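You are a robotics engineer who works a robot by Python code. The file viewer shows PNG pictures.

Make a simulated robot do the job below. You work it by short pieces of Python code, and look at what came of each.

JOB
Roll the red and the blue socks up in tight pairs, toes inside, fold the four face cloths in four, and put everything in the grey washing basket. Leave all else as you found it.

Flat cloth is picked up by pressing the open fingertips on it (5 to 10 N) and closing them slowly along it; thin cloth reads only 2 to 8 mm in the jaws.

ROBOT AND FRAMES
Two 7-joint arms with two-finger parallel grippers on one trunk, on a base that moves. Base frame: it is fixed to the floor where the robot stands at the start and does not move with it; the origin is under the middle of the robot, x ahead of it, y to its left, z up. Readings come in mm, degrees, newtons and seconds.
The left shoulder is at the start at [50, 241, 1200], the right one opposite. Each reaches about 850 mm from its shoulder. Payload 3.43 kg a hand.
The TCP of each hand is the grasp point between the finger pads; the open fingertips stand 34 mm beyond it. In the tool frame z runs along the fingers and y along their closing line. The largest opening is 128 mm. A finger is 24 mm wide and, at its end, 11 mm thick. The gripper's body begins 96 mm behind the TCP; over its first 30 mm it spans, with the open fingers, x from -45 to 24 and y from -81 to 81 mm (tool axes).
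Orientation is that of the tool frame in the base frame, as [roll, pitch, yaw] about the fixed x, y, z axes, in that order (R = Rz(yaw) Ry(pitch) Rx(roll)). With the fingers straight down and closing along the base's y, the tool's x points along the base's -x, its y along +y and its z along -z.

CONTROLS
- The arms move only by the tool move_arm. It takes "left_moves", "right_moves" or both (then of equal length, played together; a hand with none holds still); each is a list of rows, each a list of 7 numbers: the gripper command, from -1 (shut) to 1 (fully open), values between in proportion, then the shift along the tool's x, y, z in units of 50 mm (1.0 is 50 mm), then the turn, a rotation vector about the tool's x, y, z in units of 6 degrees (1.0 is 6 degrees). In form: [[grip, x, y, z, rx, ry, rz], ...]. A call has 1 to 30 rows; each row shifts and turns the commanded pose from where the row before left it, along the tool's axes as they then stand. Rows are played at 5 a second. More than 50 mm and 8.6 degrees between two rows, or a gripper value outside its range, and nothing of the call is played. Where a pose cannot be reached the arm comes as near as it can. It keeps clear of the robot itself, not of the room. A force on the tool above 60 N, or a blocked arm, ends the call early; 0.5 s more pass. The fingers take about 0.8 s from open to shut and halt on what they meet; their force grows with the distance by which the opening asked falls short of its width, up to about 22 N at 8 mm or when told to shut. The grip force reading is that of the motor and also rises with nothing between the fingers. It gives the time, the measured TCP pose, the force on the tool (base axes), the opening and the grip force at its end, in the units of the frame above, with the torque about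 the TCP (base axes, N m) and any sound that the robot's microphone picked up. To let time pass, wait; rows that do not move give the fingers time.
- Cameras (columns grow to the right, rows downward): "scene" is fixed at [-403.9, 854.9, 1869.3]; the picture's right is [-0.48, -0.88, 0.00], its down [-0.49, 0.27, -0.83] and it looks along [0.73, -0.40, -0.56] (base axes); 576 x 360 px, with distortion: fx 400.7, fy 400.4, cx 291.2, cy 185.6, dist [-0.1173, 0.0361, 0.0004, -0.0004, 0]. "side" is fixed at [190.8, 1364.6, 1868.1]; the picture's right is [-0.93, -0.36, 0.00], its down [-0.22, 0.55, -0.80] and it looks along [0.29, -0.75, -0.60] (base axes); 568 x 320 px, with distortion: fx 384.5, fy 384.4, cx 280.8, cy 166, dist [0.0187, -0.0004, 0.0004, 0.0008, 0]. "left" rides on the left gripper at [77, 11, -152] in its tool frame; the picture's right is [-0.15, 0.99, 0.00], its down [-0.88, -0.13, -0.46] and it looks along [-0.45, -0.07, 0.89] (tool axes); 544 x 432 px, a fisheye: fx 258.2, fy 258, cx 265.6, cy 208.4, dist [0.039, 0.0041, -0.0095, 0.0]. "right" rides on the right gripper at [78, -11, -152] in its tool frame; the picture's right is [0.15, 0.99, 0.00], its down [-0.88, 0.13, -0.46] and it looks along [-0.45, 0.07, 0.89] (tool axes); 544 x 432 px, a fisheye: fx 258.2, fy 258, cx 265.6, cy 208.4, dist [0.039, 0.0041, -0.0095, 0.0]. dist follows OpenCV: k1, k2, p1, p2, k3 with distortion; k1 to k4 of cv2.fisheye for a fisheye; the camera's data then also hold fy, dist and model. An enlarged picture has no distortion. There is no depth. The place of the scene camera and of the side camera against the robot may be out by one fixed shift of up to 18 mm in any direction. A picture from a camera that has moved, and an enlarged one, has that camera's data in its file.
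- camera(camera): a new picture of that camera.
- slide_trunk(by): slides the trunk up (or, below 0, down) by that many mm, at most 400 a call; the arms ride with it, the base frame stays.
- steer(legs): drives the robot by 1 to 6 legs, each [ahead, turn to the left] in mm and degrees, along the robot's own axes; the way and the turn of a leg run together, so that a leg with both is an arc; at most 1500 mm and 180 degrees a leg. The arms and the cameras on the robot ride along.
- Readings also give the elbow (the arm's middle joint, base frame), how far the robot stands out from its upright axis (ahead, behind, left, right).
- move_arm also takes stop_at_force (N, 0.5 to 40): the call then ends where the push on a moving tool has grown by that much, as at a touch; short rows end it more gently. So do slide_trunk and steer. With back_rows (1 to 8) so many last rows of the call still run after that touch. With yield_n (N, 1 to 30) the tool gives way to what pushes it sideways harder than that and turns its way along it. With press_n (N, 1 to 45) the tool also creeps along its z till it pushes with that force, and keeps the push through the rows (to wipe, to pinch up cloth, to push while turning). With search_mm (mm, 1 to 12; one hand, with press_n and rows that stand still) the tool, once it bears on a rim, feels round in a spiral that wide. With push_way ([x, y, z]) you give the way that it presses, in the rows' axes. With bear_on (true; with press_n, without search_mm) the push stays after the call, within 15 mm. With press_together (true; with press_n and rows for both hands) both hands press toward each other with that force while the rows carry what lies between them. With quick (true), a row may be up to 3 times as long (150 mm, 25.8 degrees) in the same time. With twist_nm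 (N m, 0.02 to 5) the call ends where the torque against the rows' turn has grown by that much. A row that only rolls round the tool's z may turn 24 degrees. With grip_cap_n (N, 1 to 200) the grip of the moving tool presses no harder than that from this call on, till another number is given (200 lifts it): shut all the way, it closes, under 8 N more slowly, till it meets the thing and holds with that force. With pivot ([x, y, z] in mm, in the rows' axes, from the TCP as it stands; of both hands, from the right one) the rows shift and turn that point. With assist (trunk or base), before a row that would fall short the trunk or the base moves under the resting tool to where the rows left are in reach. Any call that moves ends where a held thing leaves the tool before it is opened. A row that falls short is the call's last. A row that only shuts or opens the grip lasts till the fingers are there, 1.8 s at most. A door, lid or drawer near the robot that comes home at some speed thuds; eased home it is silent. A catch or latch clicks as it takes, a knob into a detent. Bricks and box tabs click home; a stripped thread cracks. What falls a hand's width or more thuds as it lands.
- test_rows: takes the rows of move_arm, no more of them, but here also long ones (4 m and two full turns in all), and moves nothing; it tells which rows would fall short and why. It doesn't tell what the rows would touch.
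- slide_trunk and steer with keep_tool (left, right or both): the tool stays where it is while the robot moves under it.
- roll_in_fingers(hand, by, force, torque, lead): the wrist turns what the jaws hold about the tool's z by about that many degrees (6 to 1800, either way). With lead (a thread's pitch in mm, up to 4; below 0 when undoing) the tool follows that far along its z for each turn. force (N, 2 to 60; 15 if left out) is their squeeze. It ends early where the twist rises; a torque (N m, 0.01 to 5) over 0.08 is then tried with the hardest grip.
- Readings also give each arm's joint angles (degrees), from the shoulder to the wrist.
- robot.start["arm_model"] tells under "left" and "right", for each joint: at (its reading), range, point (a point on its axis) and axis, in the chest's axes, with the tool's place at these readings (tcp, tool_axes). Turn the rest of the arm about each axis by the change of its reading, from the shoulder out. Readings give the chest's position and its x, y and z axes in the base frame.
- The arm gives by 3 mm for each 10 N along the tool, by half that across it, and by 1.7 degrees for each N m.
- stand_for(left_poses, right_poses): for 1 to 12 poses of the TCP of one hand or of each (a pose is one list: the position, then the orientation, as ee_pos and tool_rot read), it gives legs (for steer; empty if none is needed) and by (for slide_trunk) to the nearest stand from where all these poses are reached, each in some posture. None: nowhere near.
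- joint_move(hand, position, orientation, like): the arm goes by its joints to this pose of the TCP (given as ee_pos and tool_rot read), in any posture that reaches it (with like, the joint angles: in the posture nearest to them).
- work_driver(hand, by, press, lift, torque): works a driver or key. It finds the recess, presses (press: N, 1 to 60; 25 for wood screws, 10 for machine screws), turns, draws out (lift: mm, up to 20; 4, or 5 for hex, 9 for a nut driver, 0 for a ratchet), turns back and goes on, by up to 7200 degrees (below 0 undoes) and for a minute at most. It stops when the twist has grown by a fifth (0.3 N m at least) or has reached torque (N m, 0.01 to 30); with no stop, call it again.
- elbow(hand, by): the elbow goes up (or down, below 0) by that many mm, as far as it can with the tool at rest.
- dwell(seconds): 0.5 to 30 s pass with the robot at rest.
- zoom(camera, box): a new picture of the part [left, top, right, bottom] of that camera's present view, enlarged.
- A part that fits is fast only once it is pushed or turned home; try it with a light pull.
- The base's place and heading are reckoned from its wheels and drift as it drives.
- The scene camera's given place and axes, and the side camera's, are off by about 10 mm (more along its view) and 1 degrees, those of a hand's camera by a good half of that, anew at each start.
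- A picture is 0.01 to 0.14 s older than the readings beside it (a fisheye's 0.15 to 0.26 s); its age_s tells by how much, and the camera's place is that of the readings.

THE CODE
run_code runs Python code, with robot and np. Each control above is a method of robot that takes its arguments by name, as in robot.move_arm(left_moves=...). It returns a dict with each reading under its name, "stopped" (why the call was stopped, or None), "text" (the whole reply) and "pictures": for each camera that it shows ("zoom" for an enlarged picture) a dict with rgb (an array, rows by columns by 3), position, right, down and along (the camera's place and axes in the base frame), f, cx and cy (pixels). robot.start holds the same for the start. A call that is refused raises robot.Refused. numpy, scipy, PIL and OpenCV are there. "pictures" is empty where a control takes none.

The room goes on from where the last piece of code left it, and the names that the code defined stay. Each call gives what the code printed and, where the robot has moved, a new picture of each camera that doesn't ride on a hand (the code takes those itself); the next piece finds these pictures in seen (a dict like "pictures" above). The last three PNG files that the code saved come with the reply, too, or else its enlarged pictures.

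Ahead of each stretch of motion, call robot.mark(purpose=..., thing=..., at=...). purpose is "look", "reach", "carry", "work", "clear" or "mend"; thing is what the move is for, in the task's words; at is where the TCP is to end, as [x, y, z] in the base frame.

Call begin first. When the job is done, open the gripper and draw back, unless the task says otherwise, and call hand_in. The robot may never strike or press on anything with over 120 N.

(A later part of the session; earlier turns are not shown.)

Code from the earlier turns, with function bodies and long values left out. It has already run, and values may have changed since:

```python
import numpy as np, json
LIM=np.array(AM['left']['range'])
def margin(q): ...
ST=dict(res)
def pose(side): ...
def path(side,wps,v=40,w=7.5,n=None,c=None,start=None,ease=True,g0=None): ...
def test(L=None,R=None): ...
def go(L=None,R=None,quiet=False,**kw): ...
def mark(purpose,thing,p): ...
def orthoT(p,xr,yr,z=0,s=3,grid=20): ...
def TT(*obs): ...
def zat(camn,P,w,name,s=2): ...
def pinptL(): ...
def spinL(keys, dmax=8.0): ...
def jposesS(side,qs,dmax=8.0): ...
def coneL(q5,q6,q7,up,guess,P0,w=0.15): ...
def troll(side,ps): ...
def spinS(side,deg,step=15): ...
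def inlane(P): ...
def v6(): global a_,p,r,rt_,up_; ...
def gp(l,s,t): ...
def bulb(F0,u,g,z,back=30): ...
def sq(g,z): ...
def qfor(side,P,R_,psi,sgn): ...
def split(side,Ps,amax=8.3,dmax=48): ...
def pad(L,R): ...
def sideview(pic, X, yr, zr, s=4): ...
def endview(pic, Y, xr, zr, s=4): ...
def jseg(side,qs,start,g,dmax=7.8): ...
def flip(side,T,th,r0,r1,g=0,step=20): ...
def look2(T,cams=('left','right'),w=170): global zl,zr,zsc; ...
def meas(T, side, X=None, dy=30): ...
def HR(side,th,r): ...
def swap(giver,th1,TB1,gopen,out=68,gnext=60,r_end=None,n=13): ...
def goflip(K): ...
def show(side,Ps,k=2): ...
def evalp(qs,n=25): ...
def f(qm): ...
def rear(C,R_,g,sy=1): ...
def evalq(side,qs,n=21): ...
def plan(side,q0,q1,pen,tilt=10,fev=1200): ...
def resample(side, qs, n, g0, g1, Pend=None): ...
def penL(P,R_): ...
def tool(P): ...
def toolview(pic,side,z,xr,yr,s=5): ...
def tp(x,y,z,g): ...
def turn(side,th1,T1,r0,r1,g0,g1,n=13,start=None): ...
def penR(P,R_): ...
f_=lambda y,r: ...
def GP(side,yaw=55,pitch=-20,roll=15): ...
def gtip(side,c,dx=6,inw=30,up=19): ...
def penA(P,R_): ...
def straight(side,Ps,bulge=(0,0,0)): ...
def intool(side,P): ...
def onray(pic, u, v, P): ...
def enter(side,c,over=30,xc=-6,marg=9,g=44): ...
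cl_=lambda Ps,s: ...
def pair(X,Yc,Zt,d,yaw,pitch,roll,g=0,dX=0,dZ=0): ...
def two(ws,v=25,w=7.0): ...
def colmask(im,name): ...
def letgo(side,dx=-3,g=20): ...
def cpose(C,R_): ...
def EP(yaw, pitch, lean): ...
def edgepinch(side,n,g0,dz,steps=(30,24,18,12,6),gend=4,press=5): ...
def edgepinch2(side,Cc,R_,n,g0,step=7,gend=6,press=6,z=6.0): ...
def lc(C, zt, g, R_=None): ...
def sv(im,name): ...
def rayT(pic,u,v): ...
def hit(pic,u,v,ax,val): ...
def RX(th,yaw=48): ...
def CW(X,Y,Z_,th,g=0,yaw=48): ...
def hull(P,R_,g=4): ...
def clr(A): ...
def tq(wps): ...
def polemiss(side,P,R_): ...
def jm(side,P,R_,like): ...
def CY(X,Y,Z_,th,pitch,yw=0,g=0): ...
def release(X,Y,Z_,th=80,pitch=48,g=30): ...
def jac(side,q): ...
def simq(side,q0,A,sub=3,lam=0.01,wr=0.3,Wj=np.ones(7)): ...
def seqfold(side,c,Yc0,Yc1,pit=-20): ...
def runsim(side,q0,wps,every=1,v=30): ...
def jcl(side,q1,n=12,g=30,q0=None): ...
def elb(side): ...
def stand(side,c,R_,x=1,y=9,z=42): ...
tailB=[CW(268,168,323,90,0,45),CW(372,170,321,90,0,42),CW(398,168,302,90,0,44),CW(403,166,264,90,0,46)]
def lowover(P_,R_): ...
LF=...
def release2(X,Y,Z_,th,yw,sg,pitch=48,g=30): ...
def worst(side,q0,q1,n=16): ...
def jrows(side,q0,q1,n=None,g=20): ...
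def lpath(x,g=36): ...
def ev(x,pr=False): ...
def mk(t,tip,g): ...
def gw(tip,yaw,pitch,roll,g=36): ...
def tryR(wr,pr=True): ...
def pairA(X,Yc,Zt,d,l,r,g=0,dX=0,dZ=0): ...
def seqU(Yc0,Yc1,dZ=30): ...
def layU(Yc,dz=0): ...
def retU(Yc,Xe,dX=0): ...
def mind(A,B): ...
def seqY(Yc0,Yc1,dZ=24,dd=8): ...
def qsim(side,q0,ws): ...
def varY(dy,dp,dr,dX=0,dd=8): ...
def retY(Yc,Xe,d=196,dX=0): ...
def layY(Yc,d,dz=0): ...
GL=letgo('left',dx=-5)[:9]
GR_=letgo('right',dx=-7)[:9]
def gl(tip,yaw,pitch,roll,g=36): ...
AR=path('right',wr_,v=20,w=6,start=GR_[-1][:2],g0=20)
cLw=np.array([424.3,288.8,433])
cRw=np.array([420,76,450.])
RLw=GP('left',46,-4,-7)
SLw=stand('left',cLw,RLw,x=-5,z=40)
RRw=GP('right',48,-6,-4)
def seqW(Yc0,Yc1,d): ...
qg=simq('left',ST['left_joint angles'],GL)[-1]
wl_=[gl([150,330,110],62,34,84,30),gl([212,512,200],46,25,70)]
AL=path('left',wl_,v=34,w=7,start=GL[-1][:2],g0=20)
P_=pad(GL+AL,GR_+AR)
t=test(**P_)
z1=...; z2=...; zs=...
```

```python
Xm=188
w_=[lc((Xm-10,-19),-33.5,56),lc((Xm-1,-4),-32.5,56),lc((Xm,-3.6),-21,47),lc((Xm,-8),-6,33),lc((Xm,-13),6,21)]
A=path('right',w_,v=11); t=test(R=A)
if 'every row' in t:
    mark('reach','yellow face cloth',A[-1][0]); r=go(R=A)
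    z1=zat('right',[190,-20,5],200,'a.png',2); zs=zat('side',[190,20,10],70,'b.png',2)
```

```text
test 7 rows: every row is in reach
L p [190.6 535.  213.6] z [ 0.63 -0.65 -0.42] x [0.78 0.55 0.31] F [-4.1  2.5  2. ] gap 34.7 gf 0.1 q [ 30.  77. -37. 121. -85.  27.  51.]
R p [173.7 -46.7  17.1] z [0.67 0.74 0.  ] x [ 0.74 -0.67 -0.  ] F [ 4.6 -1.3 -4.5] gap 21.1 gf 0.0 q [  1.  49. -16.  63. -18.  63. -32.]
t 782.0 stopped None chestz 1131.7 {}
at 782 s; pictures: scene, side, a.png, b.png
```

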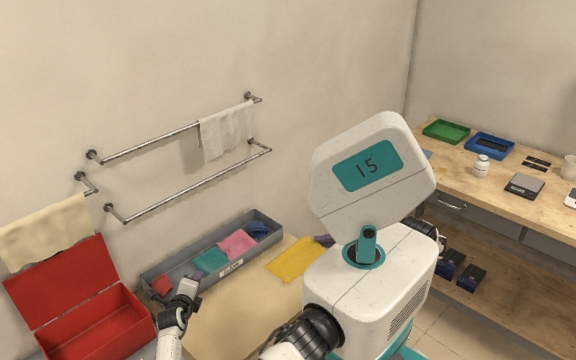

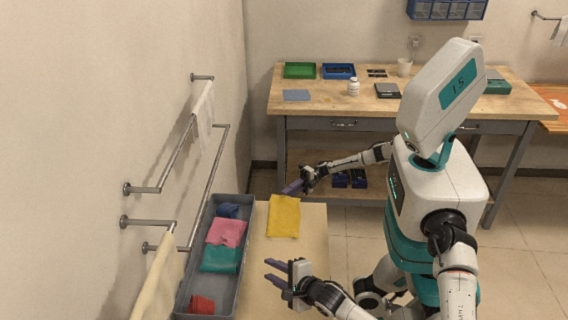

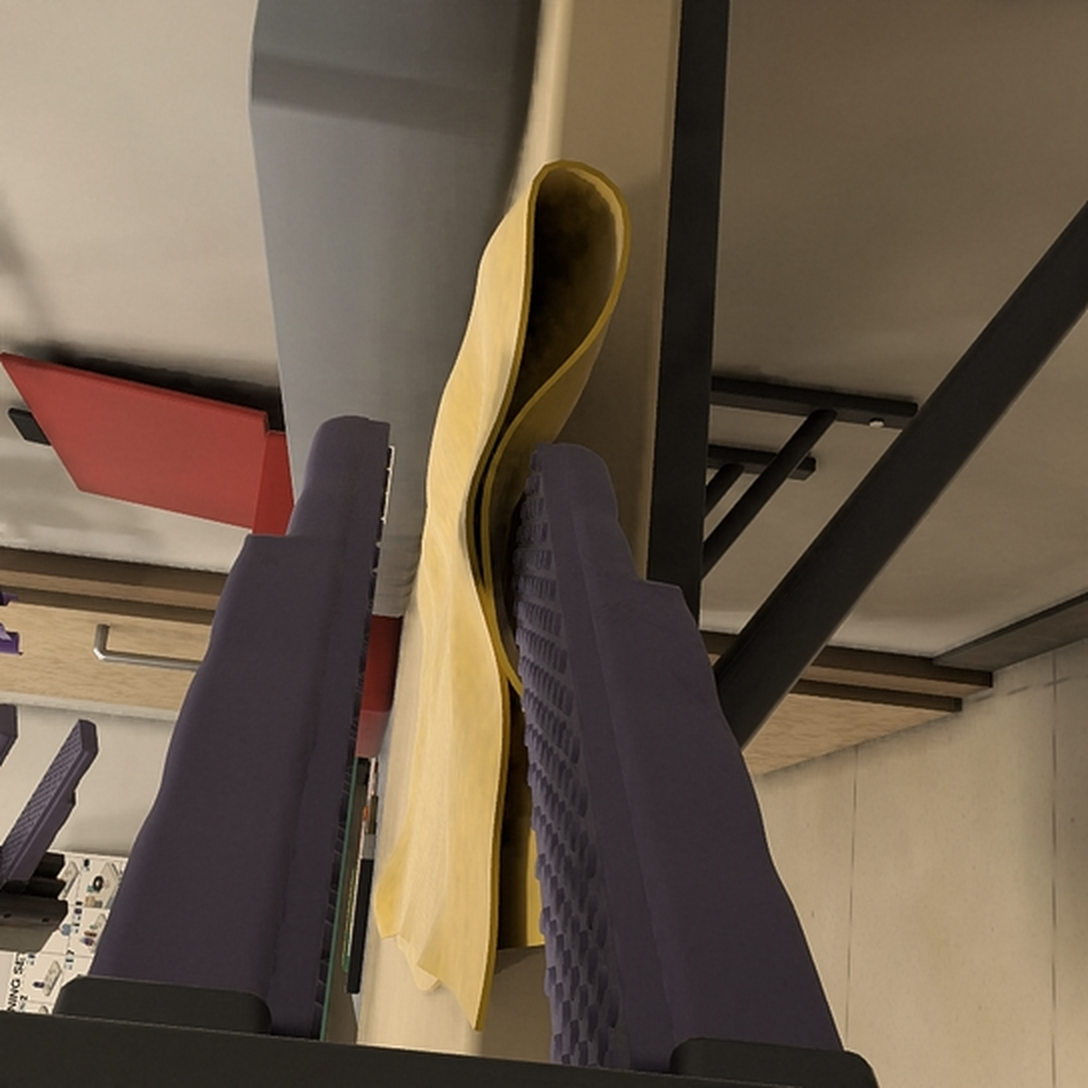

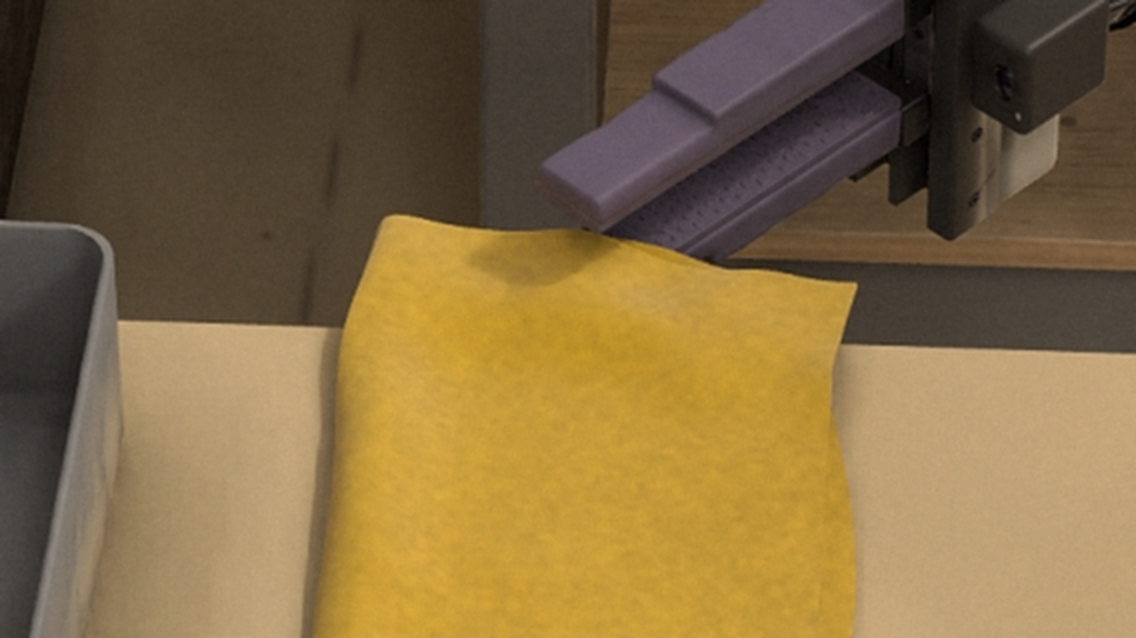

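```python
p,r_=pose('right')
A=[(p+[0,0,-2],r_,12),(p+[0,0,-3],r_,0),(p+[0,0,-3],r_,0),(p+[0,0,-3],r_,0)]
mark('reach','yellow face cloth',A[-1][0]); r=go(R=A)
z1=zat('right',[190,-20,10],200,'a.png',2)
def Cof(P,R_): return P+34*R_[:,2]-12*R_[:,0]
for w in LF[1]+tailB: print(Cof(w[0],w[1]).round())
dxs=np.array([-3.,0,0])
LFy=[(w[0]+dxs+np.array([0,0,k]),w[1],0) for w,k in zip(LF[1],(-2,-6,-12,-14))]
tailY=[CW(272,215,312,90,0,45),CW(350,310,314,90,0,43),CW(394,380,298,90,0,45),CW(400,402,272,90,0,47)]
q=runsim('right',ST['right_joint angles'],LFy+tailY)
A=path('right',LFy+tailY,v=26); print(len(A),clr(A)[0]); test(R=A)
print(mind([(pose('left')[0],pose('left')[1],36)]*len(A),A))
```

```text
L p [190.7 534.9 213.6] z [ 0.63 -0.65 -0.42] x [0.78 0.55 0.31] F [-4.1  2.2  1.9] gap 34.7 gf 0.1 q [ 30.  77. -37. 121. -85.  27.  51.]
R p [173.7 -46.5  14. ] z [0.67 0.74 0.  ] x [ 0.74 -0.67 -0.  ] F [ 5.7 -1.7 -5. ] gap 2.7 gf 21.8 q [  1.  49. -16.  62. -19.  64. -32.]
t 782.9 stopped None chestz 1131.7 {}
[200.  25.  55.]
[210.  95. 125.]
[216. 152. 215.]
[222. 168. 296.]
[268. 168. 323.]
[372. 170. 321.]
[398. 168. 302.]
[403. 166. 264.]
   [206.  18.  56.] [ -6.  66. -17.  93. -27.  33. -27.] elb [-252. -205.  242.] m 51 q2max 66 err 0 0
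   [216.  90. 125.] [  51.   80.  -68.  123. -118.   25.   68.] elb [-195. -226.  337.] m 21 q2max 82 err 3 1
   [222. 150. 211.] [  73.   53.  -65.  128. -127.   82.   75.] elb [ -64. -162.  328.] m 15 q2max 76 err 0 0
   [228. 168. 290.] [  88.   40.  -65.  121. -122.  101.   71.] elb [  -7. -107.  378.] m 14 q2max 49 err 0 0
   [280. 215. 320.] [  92.   28.  -67.  106. -126.   99.   68.] elb [ 23. -55. 396.] m 15 q2max 36 err 0 0
   [358. 310. 323.] [  95.    9.  -72.   78. -133.   90.   63.] elb [ 49.  48. 409.] m 18 q2max 25 err 0 0
   [402. 380. 306.] [  97.   -9.  -74.   48. -133.   80.   56.] elb [ 41. 145. 417.] m 14 q2max 3 err 0 0
   [409. 402. 280.] [  96.  -16.  -74.   36. -132.   76.   53.] elb [ 31. 181. 412.] m 7 q2max -12 err 0 0
29 [376, 355, 329, 302, 279, 259, 242, 228, 217, 210, 206, 204, 203, 199, 183, 171, 153, 130, 110, 95, 82, 69, 58, 48, 40, 33, 30, 35, 41]
test 29 rows: every row is in reach
[531, 514, 496, 477, 457, 436, 416, 397, 377, 353, 331, 313, 302, 299, 299, 296, 289, 277, 263, 249, 235, 223, 212, 201, 192, 184, 177, 165, 156]
at 783 s; pictures: scene, side, a.png
```

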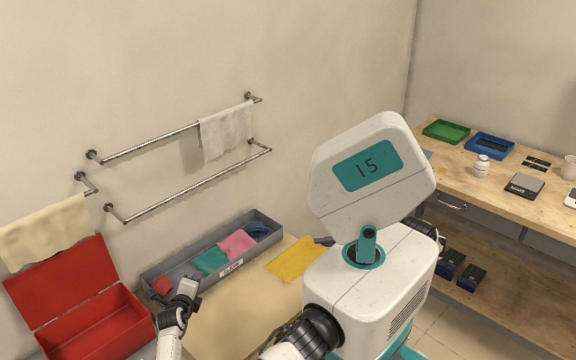

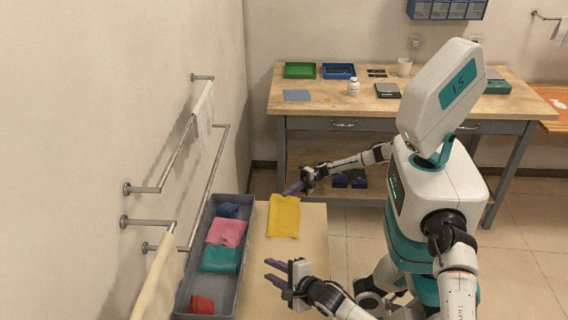

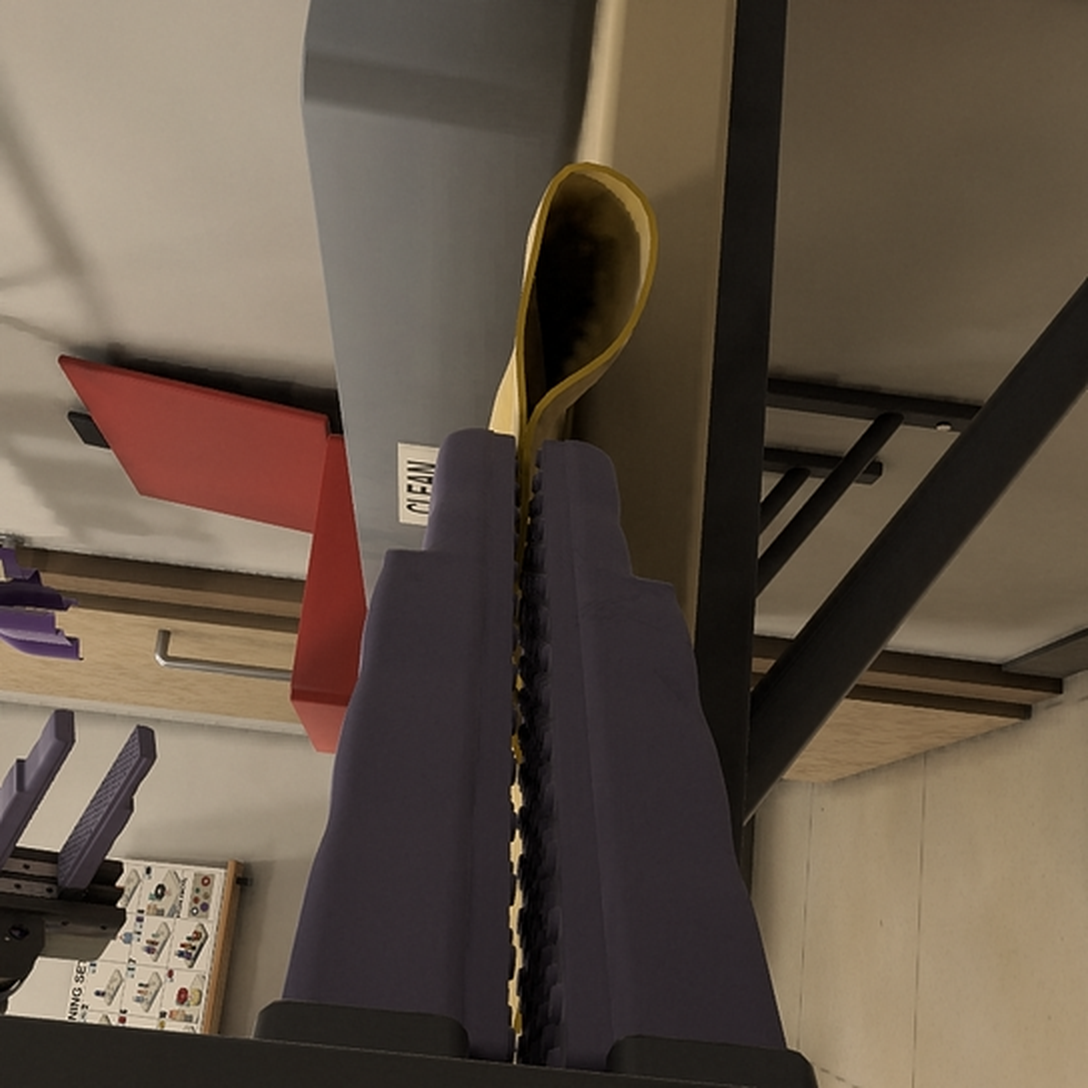

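```python
tailY=[CW(272,215,312,90,0,45),CW(350,308,314,90,0,43),CW(394,376,298,90,0,45),CW(399,398,270,90,0,47)]
q=qsim('right',ST['right_joint angles'],LFy+tailY)[-1]
lay=[CW(397,386,251,90,0,47),CW(396,367,236,90,0,47),CW(396,342,215,90,0,47),CW(396,314,181,90,0,47),CW(396,292,140,90,0,47)]
back=[CY(397,305,110,93,47),CY(398,335,75,97,47),CY(398,368,44,100,47)]
q=runsim('right',q,lay+back)
w,RA=release2(398,368,44,100,0,1,pitch=47)
print(simq('right',q,RA)[-1].round(), clr(path('right',back,start=lay[-1][:2],v=15))[1],clr(RA)[1])
al=LFy+tailY+lay+back+RA[3::3]; test(R=al)
print(LIM)
```

```text
[406. 386. 259.] [  93.  -11.  -75.   46. -134.   78.   56.] elb [ 42. 153. 396.] m 12 q2max -11 err 0 0
   [405. 367. 244.] [  90.   -6.  -76.   53. -135.   78.   58.] elb [ 48. 128. 384.] m 17 q2max -6 err 0 0
   [405. 342. 223.] [  88.   -0.  -76.   59. -136.   78.   60.] elb [ 51.  99. 369.] m 20 q2max 0 err 0 0
   [405. 314. 189.] [  84.    5.  -78.   65. -137.   76.   61.] elb [ 51.  69. 349.] m 25 q2max 5 err 0 0
   [405. 292. 148.] [  80.    9.  -80.   68. -140.   73.   63.] elb [ 47.  47. 327.] m 24 q2max 9 err 0 0
   [406. 305. 118.] [  78.    5.  -82.   63. -143.   71.   63.] elb [ 46.  72. 316.] m 21 q2max 7 err 0 0
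   [407. 336.  83.] [  76.   -5.  -86.   51. -145.   69.   63.] elb [ 40. 122. 306.] m 18 q2max 0 err 0 0
   [407. 369.  52.] [  74.  -17.  -88.   33. -147.   64.   60.] elb [ 21. 187. 298.] m 6 q2max -10 err 0 0
[  80.  -14.  -85.   46. -145.   76.   63.] [102, 93, 85, 77, 70, 63, 56, 49, 42, 39] [39, 38, 36, 37, 40, 45, 53, 61, 65]
test 18 rows: right hand would fall short: row 17, 18 (row 17: the arm would meet the robot's body; short by 15.0 mm and 0.0 degrees; the last pose is in reach with the trunk moved by -50.0 mm; with assist the robot looks for a place from which the rows are in reach)
[[ -66.  170.]
 [ -23.  147.]
 [-147.  147.]
 [   2.  144.]
 [-164.  164.]
 [-115.  115.]
 [-172.  172.]]
at 783 s; pictures: scene, side
```

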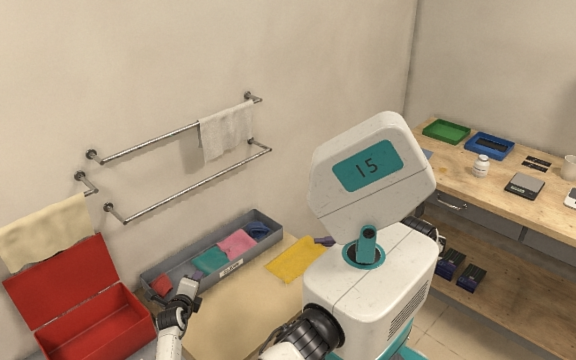

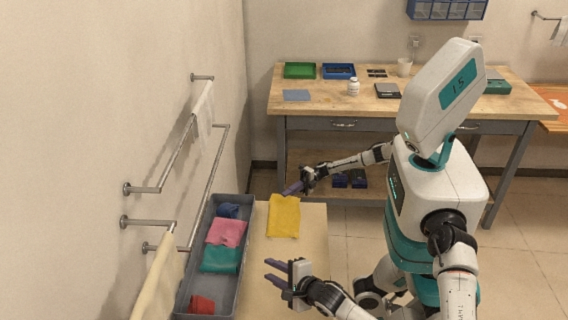

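```python
tailY=[CW(272,185,314,90,0,45),CW(355,222,316,90,0,43),CW(394,244,300,90,0,45),CW(400,256,272,90,0,47)]
A=path('right',LFy+tailY,v=24); Q=simq('right',ST['right_joint angles'],A); print(len(A),clr(A)[0],Q[:,1].max(),min(map(margin,Q))); t=test(R=A)
if 'every row' in t and len(A)<=30:
    mark('carry','yellow face cloth',A[-1][0]); r=go(R=A)
    zs=zat('side',[400,265,150],130,'a.png',2); zc=zat('scene',[400,265,130],150,'b.png',2); z2=zat('left',[400,270,120],200,'c.png',2)
```

```text
27 [376, 354, 327, 302, 280, 261, 244, 231, 220, 212, 207, 204, 203, 205, 194, 180, 168, 144, 118, 98, 79, 63, 48, 35, 29, 34, 41] 81.33446043972666 10.386093131310147
test 27 rows: every row is in reach
L p [190.6 535.1 213.6] z [ 0.63 -0.65 -0.42] x [0.78 0.55 0.31] F [-4.6  1.9  2.1] gap 34.7 gf 0.1 q [ 30.  77. -37. 121. -85.  27.  51.]
R p [386.  256.4 305. ] z [ 0.68 -0.   -0.73] x [0.73 0.   0.68] F [ 2.2 -0.4  0.7] gap 2.7 gf 22.1 q [  90.   12.  -69.   69. -133.   83.   52.]
t 789.0 stopped None chestz 1131.2 {}
at 790 s; pictures: scene, side, a.png, b.png, c.png
```

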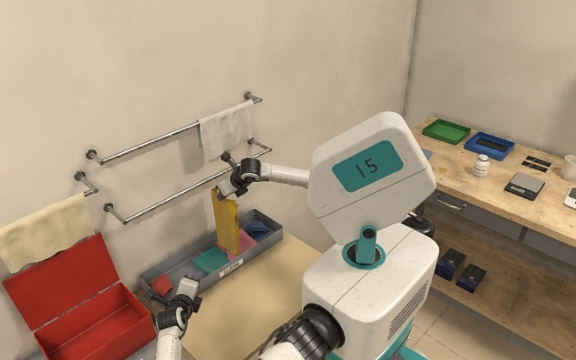

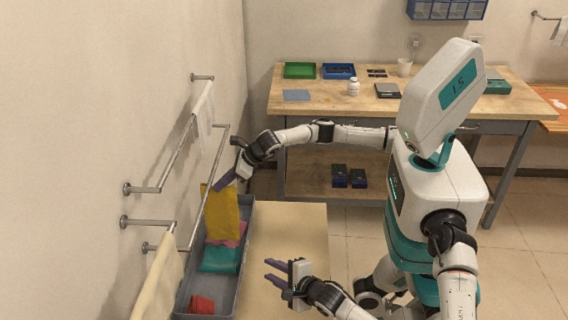

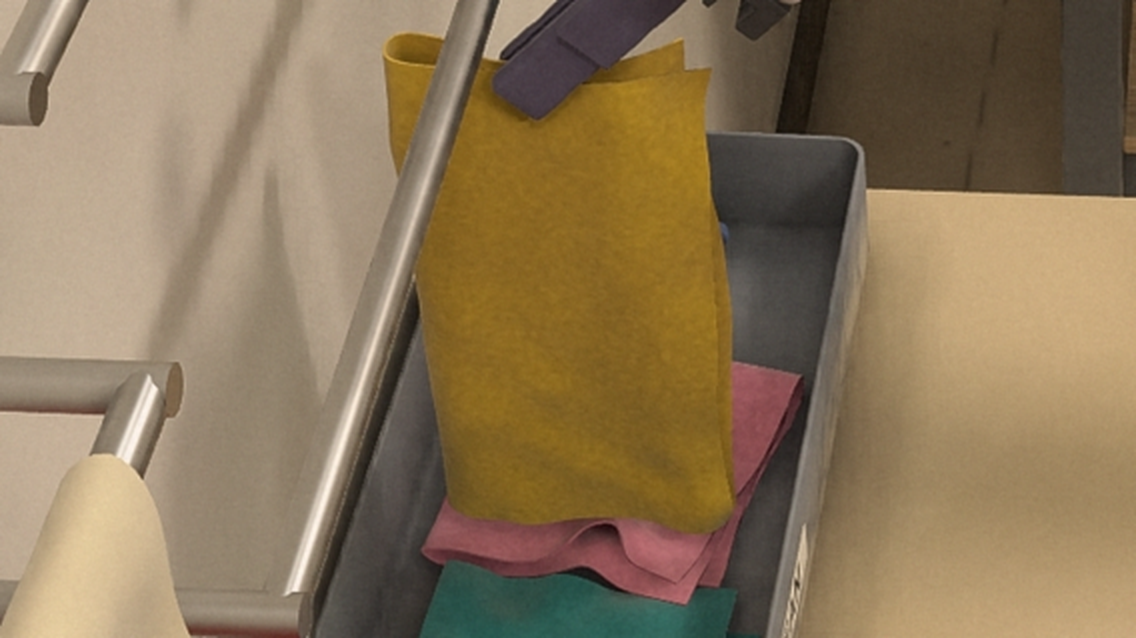

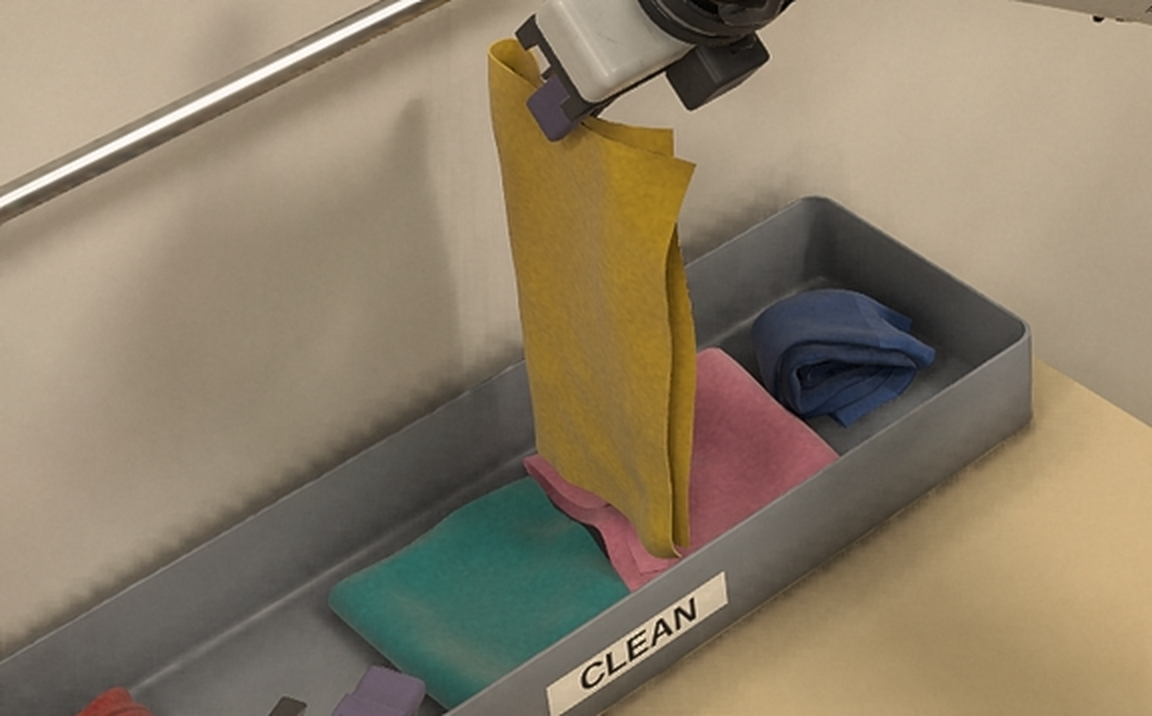

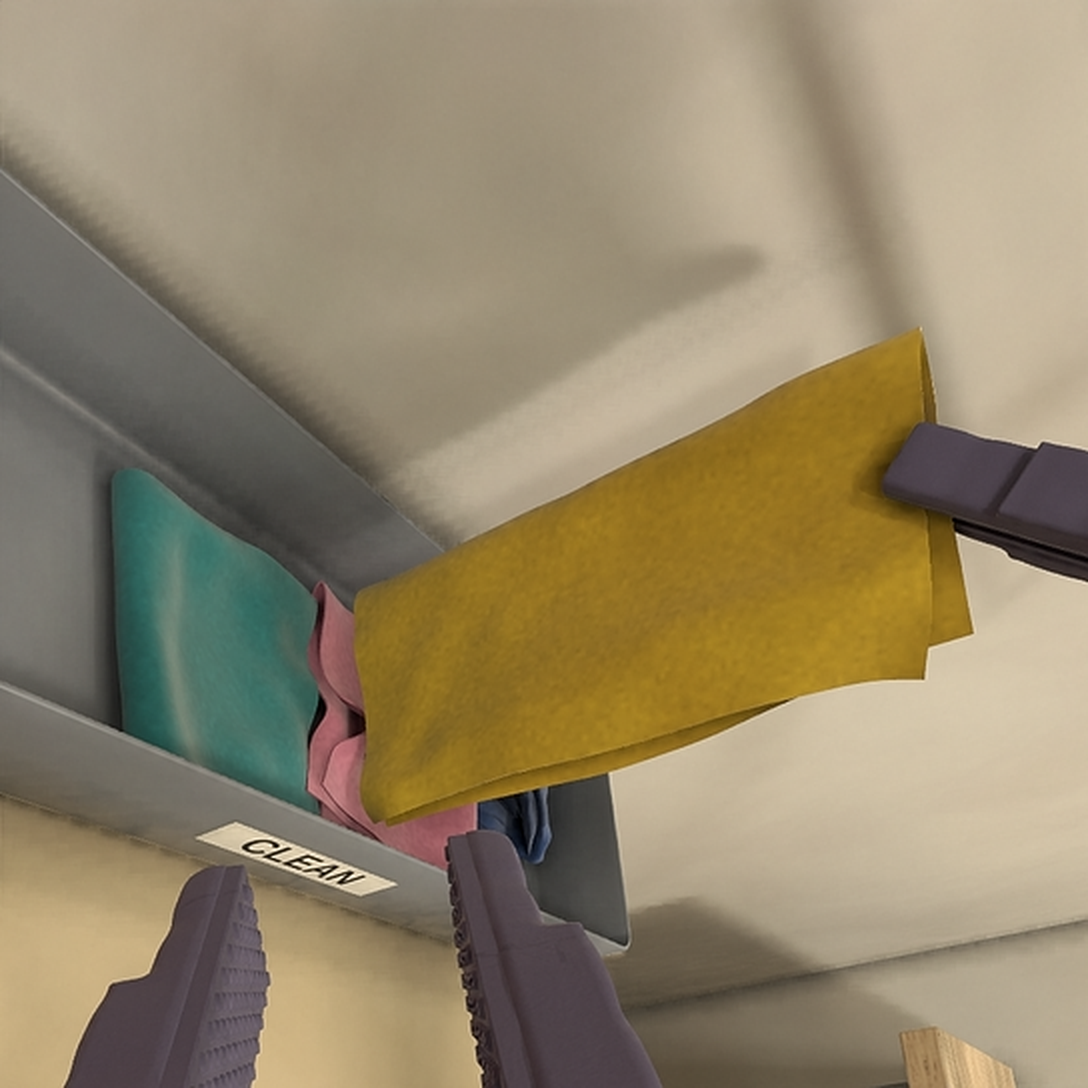

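```python
print(TT((z2,356,596),(zc,537,452)),TT((z2,386,824),(zc,678,557)),TT((z2,356,596),(zs,449,505)))
print('top corners',TT((z2,924,679),(zc,696,164)),TT((z2,920,328),(zc,490,46)),'C',TT((z2,883,490),(zc,553,141)))
print('teal',TT((z2,118,472),(zc,331,590)),hit(z2,118,472,2,15),hit(z2,122,725,2,15),hit(z2,312,600,2,12),hit(z2,306,790,2,12))
print('pink',TT((z2,319,582),(zc,524,460)),'pucker',TT((z2,360,733),(zs,605,523)))
z3=zat('right',[400,265,50],130,'a.png',2)
```

```text
(array([444.9, 279.1,  52.2]), [4.5, 4.5]) (array([330. , 277.9,  54. ]), [5.6, 5.6]) (array([462.9, 265.4,  42.6]), [3.4, 3.4])
top corners (array([335.3, 235.3, 270.6]), [2.6, 2.6]) (array([454.5, 262. , 295.3]), [2.1, 2.1]) C (array([393.2, 273.2, 274.5]), [1.2, 1.2])
teal (array([460.8, 399. ,  24.6]), [0.7, 0.7]) [472.4 389.6  15. ] [356.8 393.5  15. ] [476.8 255.4  12. ] [366.3 273.7  12. ]
pink (array([466.8, 273.8,  28.4]), [3.6, 3.6]) pucker (array([394.4, 264.1,  35.5]), [4.9, 4.9])
at 791 s; pictures: a.png
```

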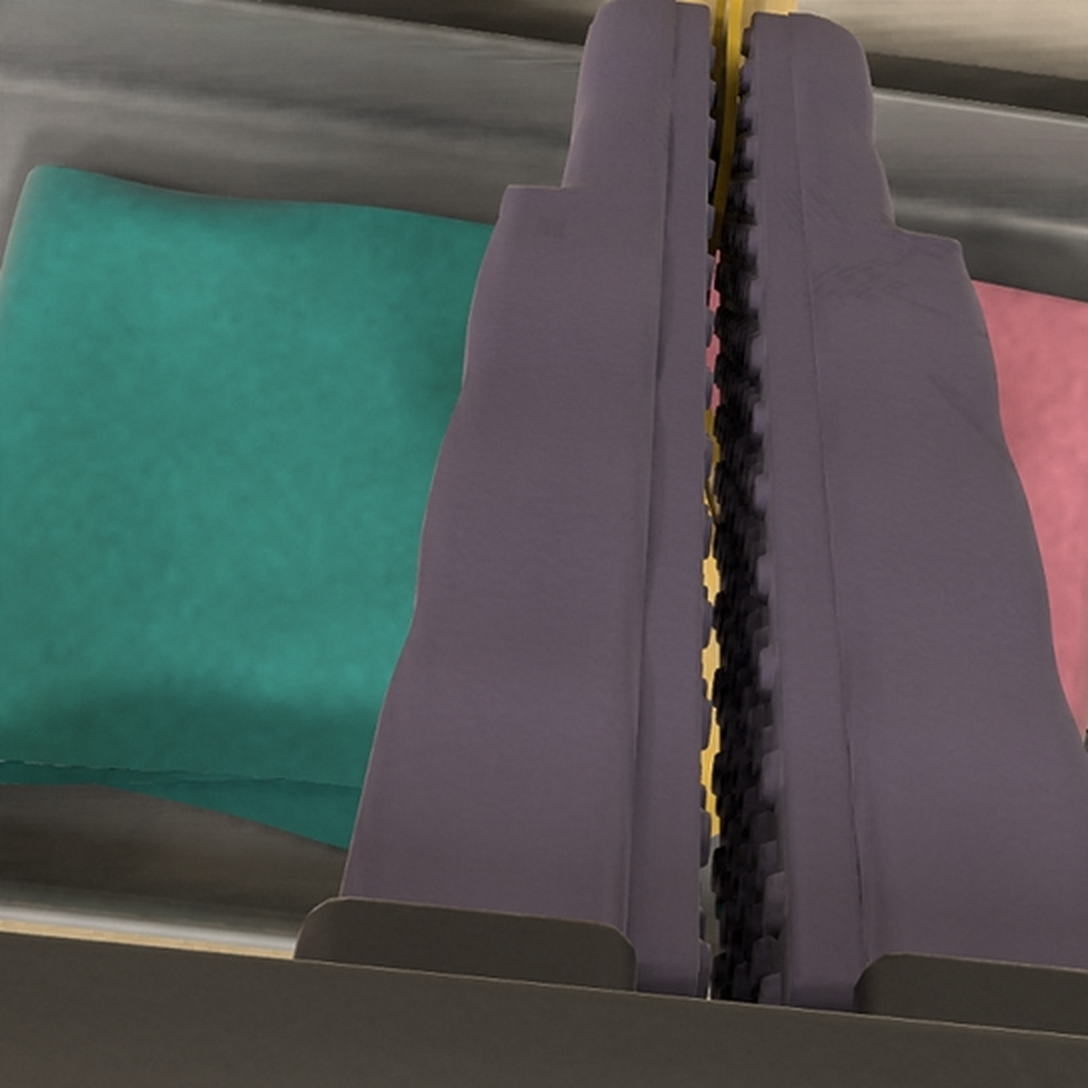

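```python
lay=[CW(403,275,249,90,0,47),CW(405,295,231,90,0,47),CW(405,321,210,90,0,47),CW(405,352,174,90,0,47),CW(405,379,133,90,0,47)]
A=path('right',lay,v=15); Q=simq('right',ST['right_joint angles'],A); print(len(A),clr(A),Q[-1].round(),min(map(margin,Q))); t=test(R=A)
if 'every row' in t:
    mark('work','yellow face cloth',A[-1][0]); r=go(R=A)
    zs=zat('side',[400,335,60],110,'a.png',2); zc=zat('scene',[400,335,50],110,'b.png',2); z3=zat('right',[400,320,20],220,'c.png',2)
```

```text
14 ([45, 47, 49, 45, 39, 32, 25, 18, 14, 17, 24, 32, 41, 44], [215, 206, 197, 189, 181, 173, 165, 156, 147, 138, 129, 121, 112, 108]) [  80.   -9.  -78.   47. -143.   69.   60.] 13.787654298010732
test 14 rows: every row is in reach
L p [190.7 534.9 213.6] z [ 0.63 -0.65 -0.42] x [0.78 0.55 0.31] F [-4.3  1.8  2.3] gap 34.7 gf 0.1 q [ 30.  77. -37. 121. -85.  27.  51.]
R p [390.2 379.7 165.6] z [ 0.68 -0.   -0.73] x [ 0.73 -0.    0.68] F [ 2.9  0.8 -1.1] gap 2.7 gf 21.8 q [  80.   -9.  -78.   46. -143.   69.   61.]
t 793.9 stopped None chestz 1131.2 {}
at 794 s; pictures: scene, side, a.png, b.png, c.png
```

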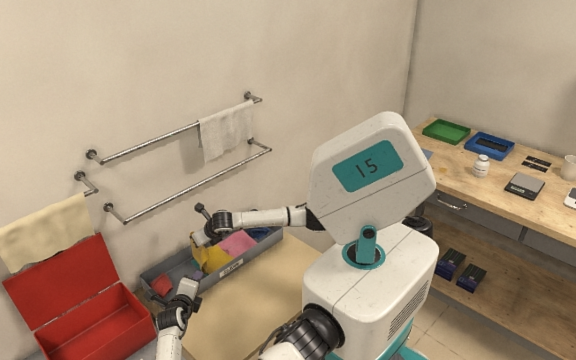

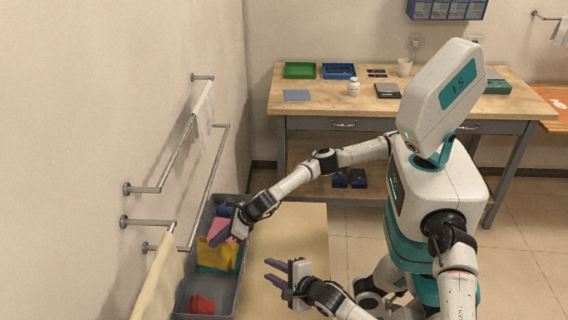

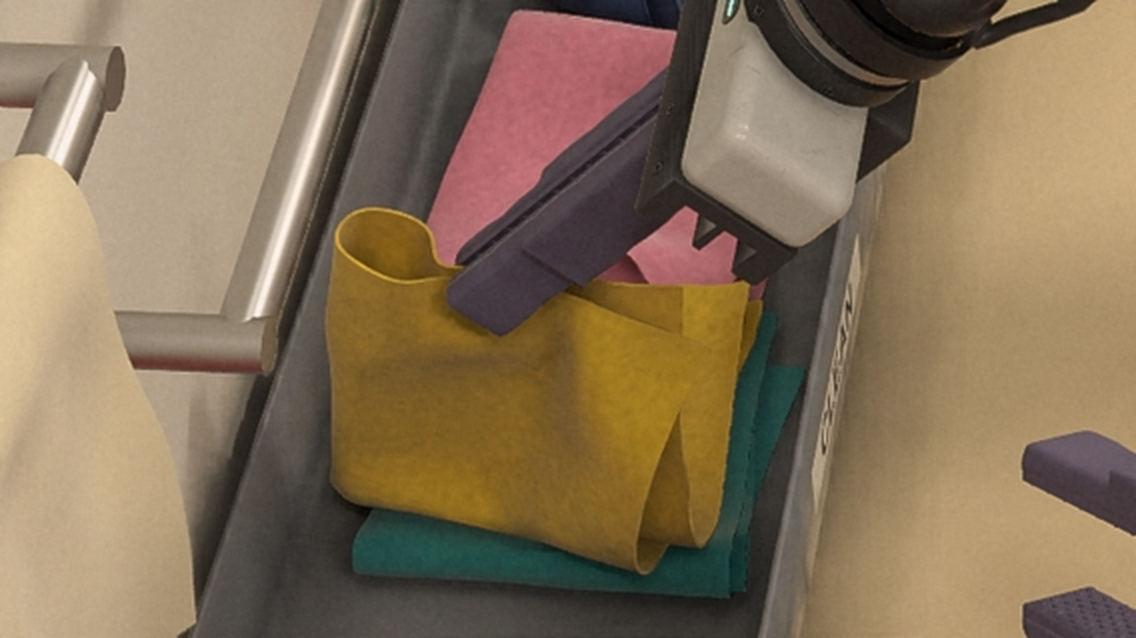

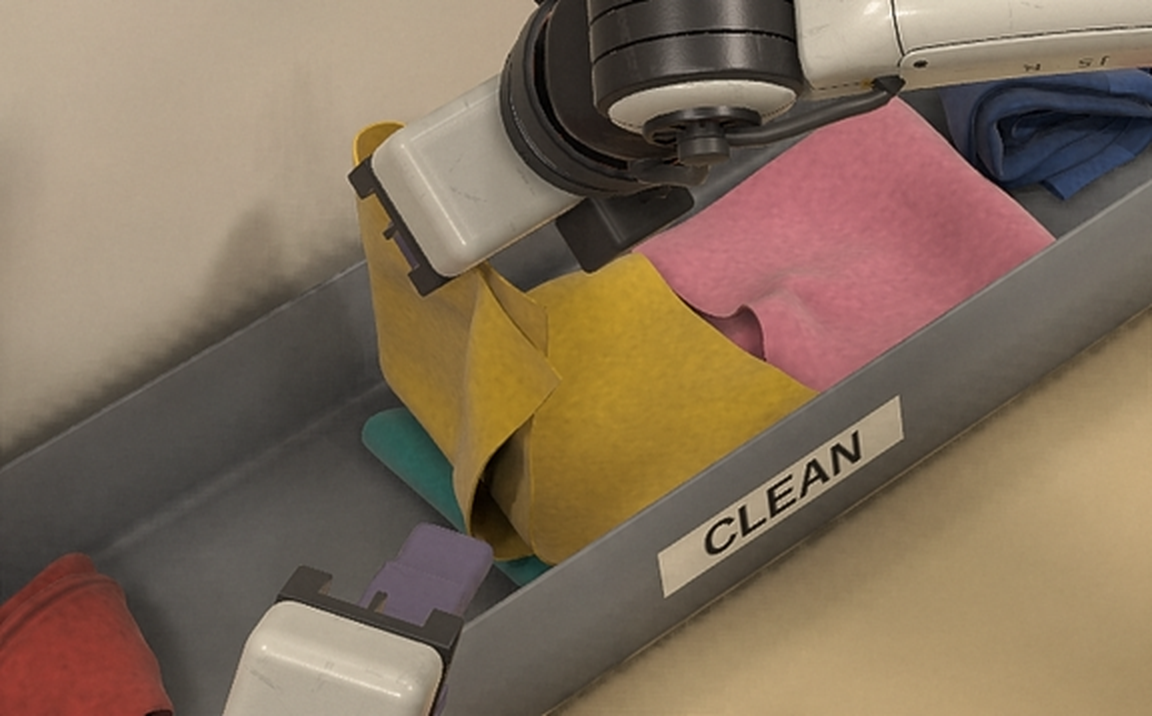

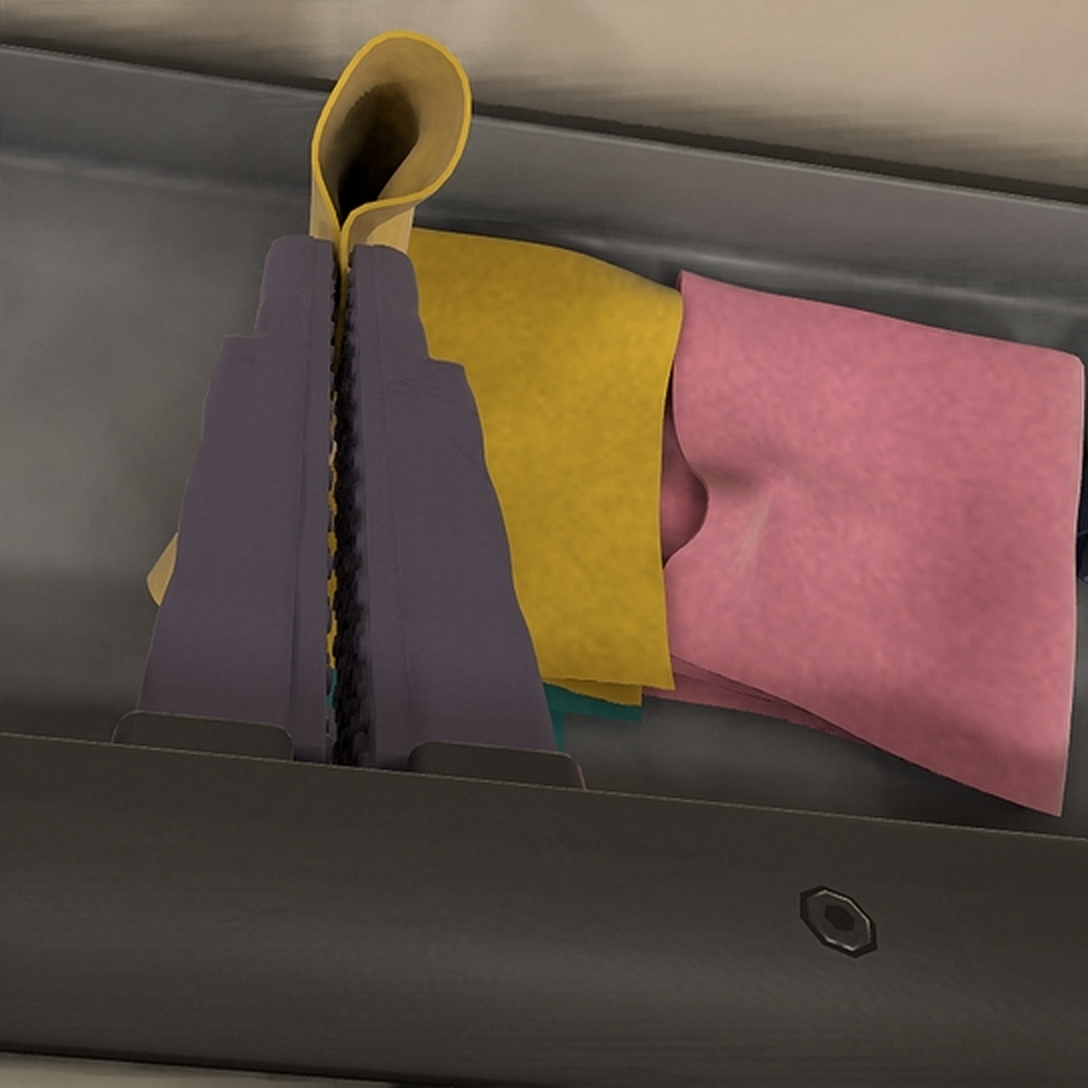

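```python
for uv in((683,295),(660,480),(675,689),(641,707),(570,250),(415,228)): print(hit(z3,*uv,2,18))
print('pink',[hit(z3,*uv,2,15) for uv in((681,271),(1080,357),(1061,815),(668,652))])
sv(orthoT(z3,(310,500),(110,420),z=18,s=3),'a.png')
```

```text
[472.6 262.7  18. ]
[412.1 269.3  18. ]
[351.8 264.   18. ]
[345.9 273.9  18. ]
[483. 300.  18.]
[483.7 350.3  18. ]
pink [array([482. , 262.2,  15. ]), array([469.8, 126.5,  15. ]), array([327.5, 146.3,  15. ]), array([362., 265.,  15.])]
at 794 s; pictures: a.png
```

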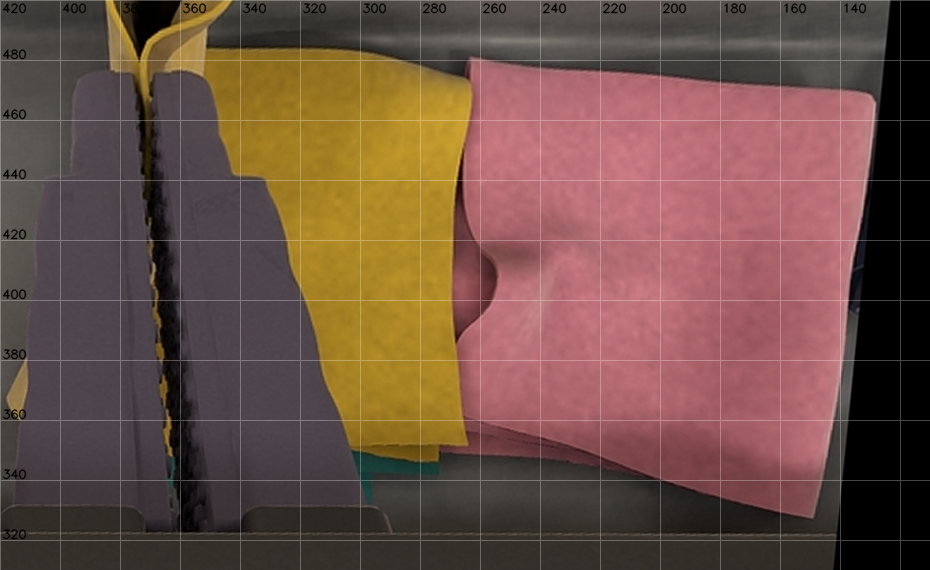

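```python
back=[CY(408,359,108,86,47),CY(410,326,83,81,47),CY(412,305,57,77,47),CY(412,297,41,75,47)]
A=path('right',back,v=14); w,RA=release2(412,297,41,75,0,-1,pitch=47); Q=simq('right',ST['right_joint angles'],A+RA); print(len(A),clr(A),clr(RA),Q[-1].round(),min(map(margin,Q))); t=test(R=A+RA)
if 'every row' in t and min(clr(A+RA)[1])>12 and min(clr(A)[0])>15:
    mark('work','yellow face cloth',A[-1][0]); r=go(R=A)
    zs=zat('side',[400,320,30],80,'a.png',2); z2=zat('left',[400,320,30],130,'b.png',2); z3=zat('right',[410,310,25],240,'c.png',2)
```

```text
11 ([47, 53, 58, 63, 68, 74, 81, 89, 99, 109, 115], [104, 98, 93, 87, 82, 77, 71, 65, 58, 45, 38]) ([116, 117, 119, 117, 113, 104, 92, 81, 77], [38, 36, 34, 36, 41, 49, 57, 65, 70]) [  70.   20.  -73.   79. -141.   62.   68.] 14.872422205467739
test 20 rows: every row is in reach
L p [190.6 535.  213.6] z [ 0.63 -0.65 -0.42] x [0.78 0.55 0.31] F [-4.5  1.6  2. ] gap 34.7 gf 0.1 q [ 30.  77. -37. 121. -85.  27.  51.]
R p [398.5 288.3  73.9] z [ 0.68  0.19 -0.71] x [ 0.73 -0.18  0.66] F [ 2.4 -0.4  0.2] gap 2.7 gf 22.2 q [  67.   12.  -75.   63. -144.   52.   66.]
t 796.8 stopped None chestz 1131.2 {}
at 797 s; pictures: scene, side, a.png, b.png, c.png
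```

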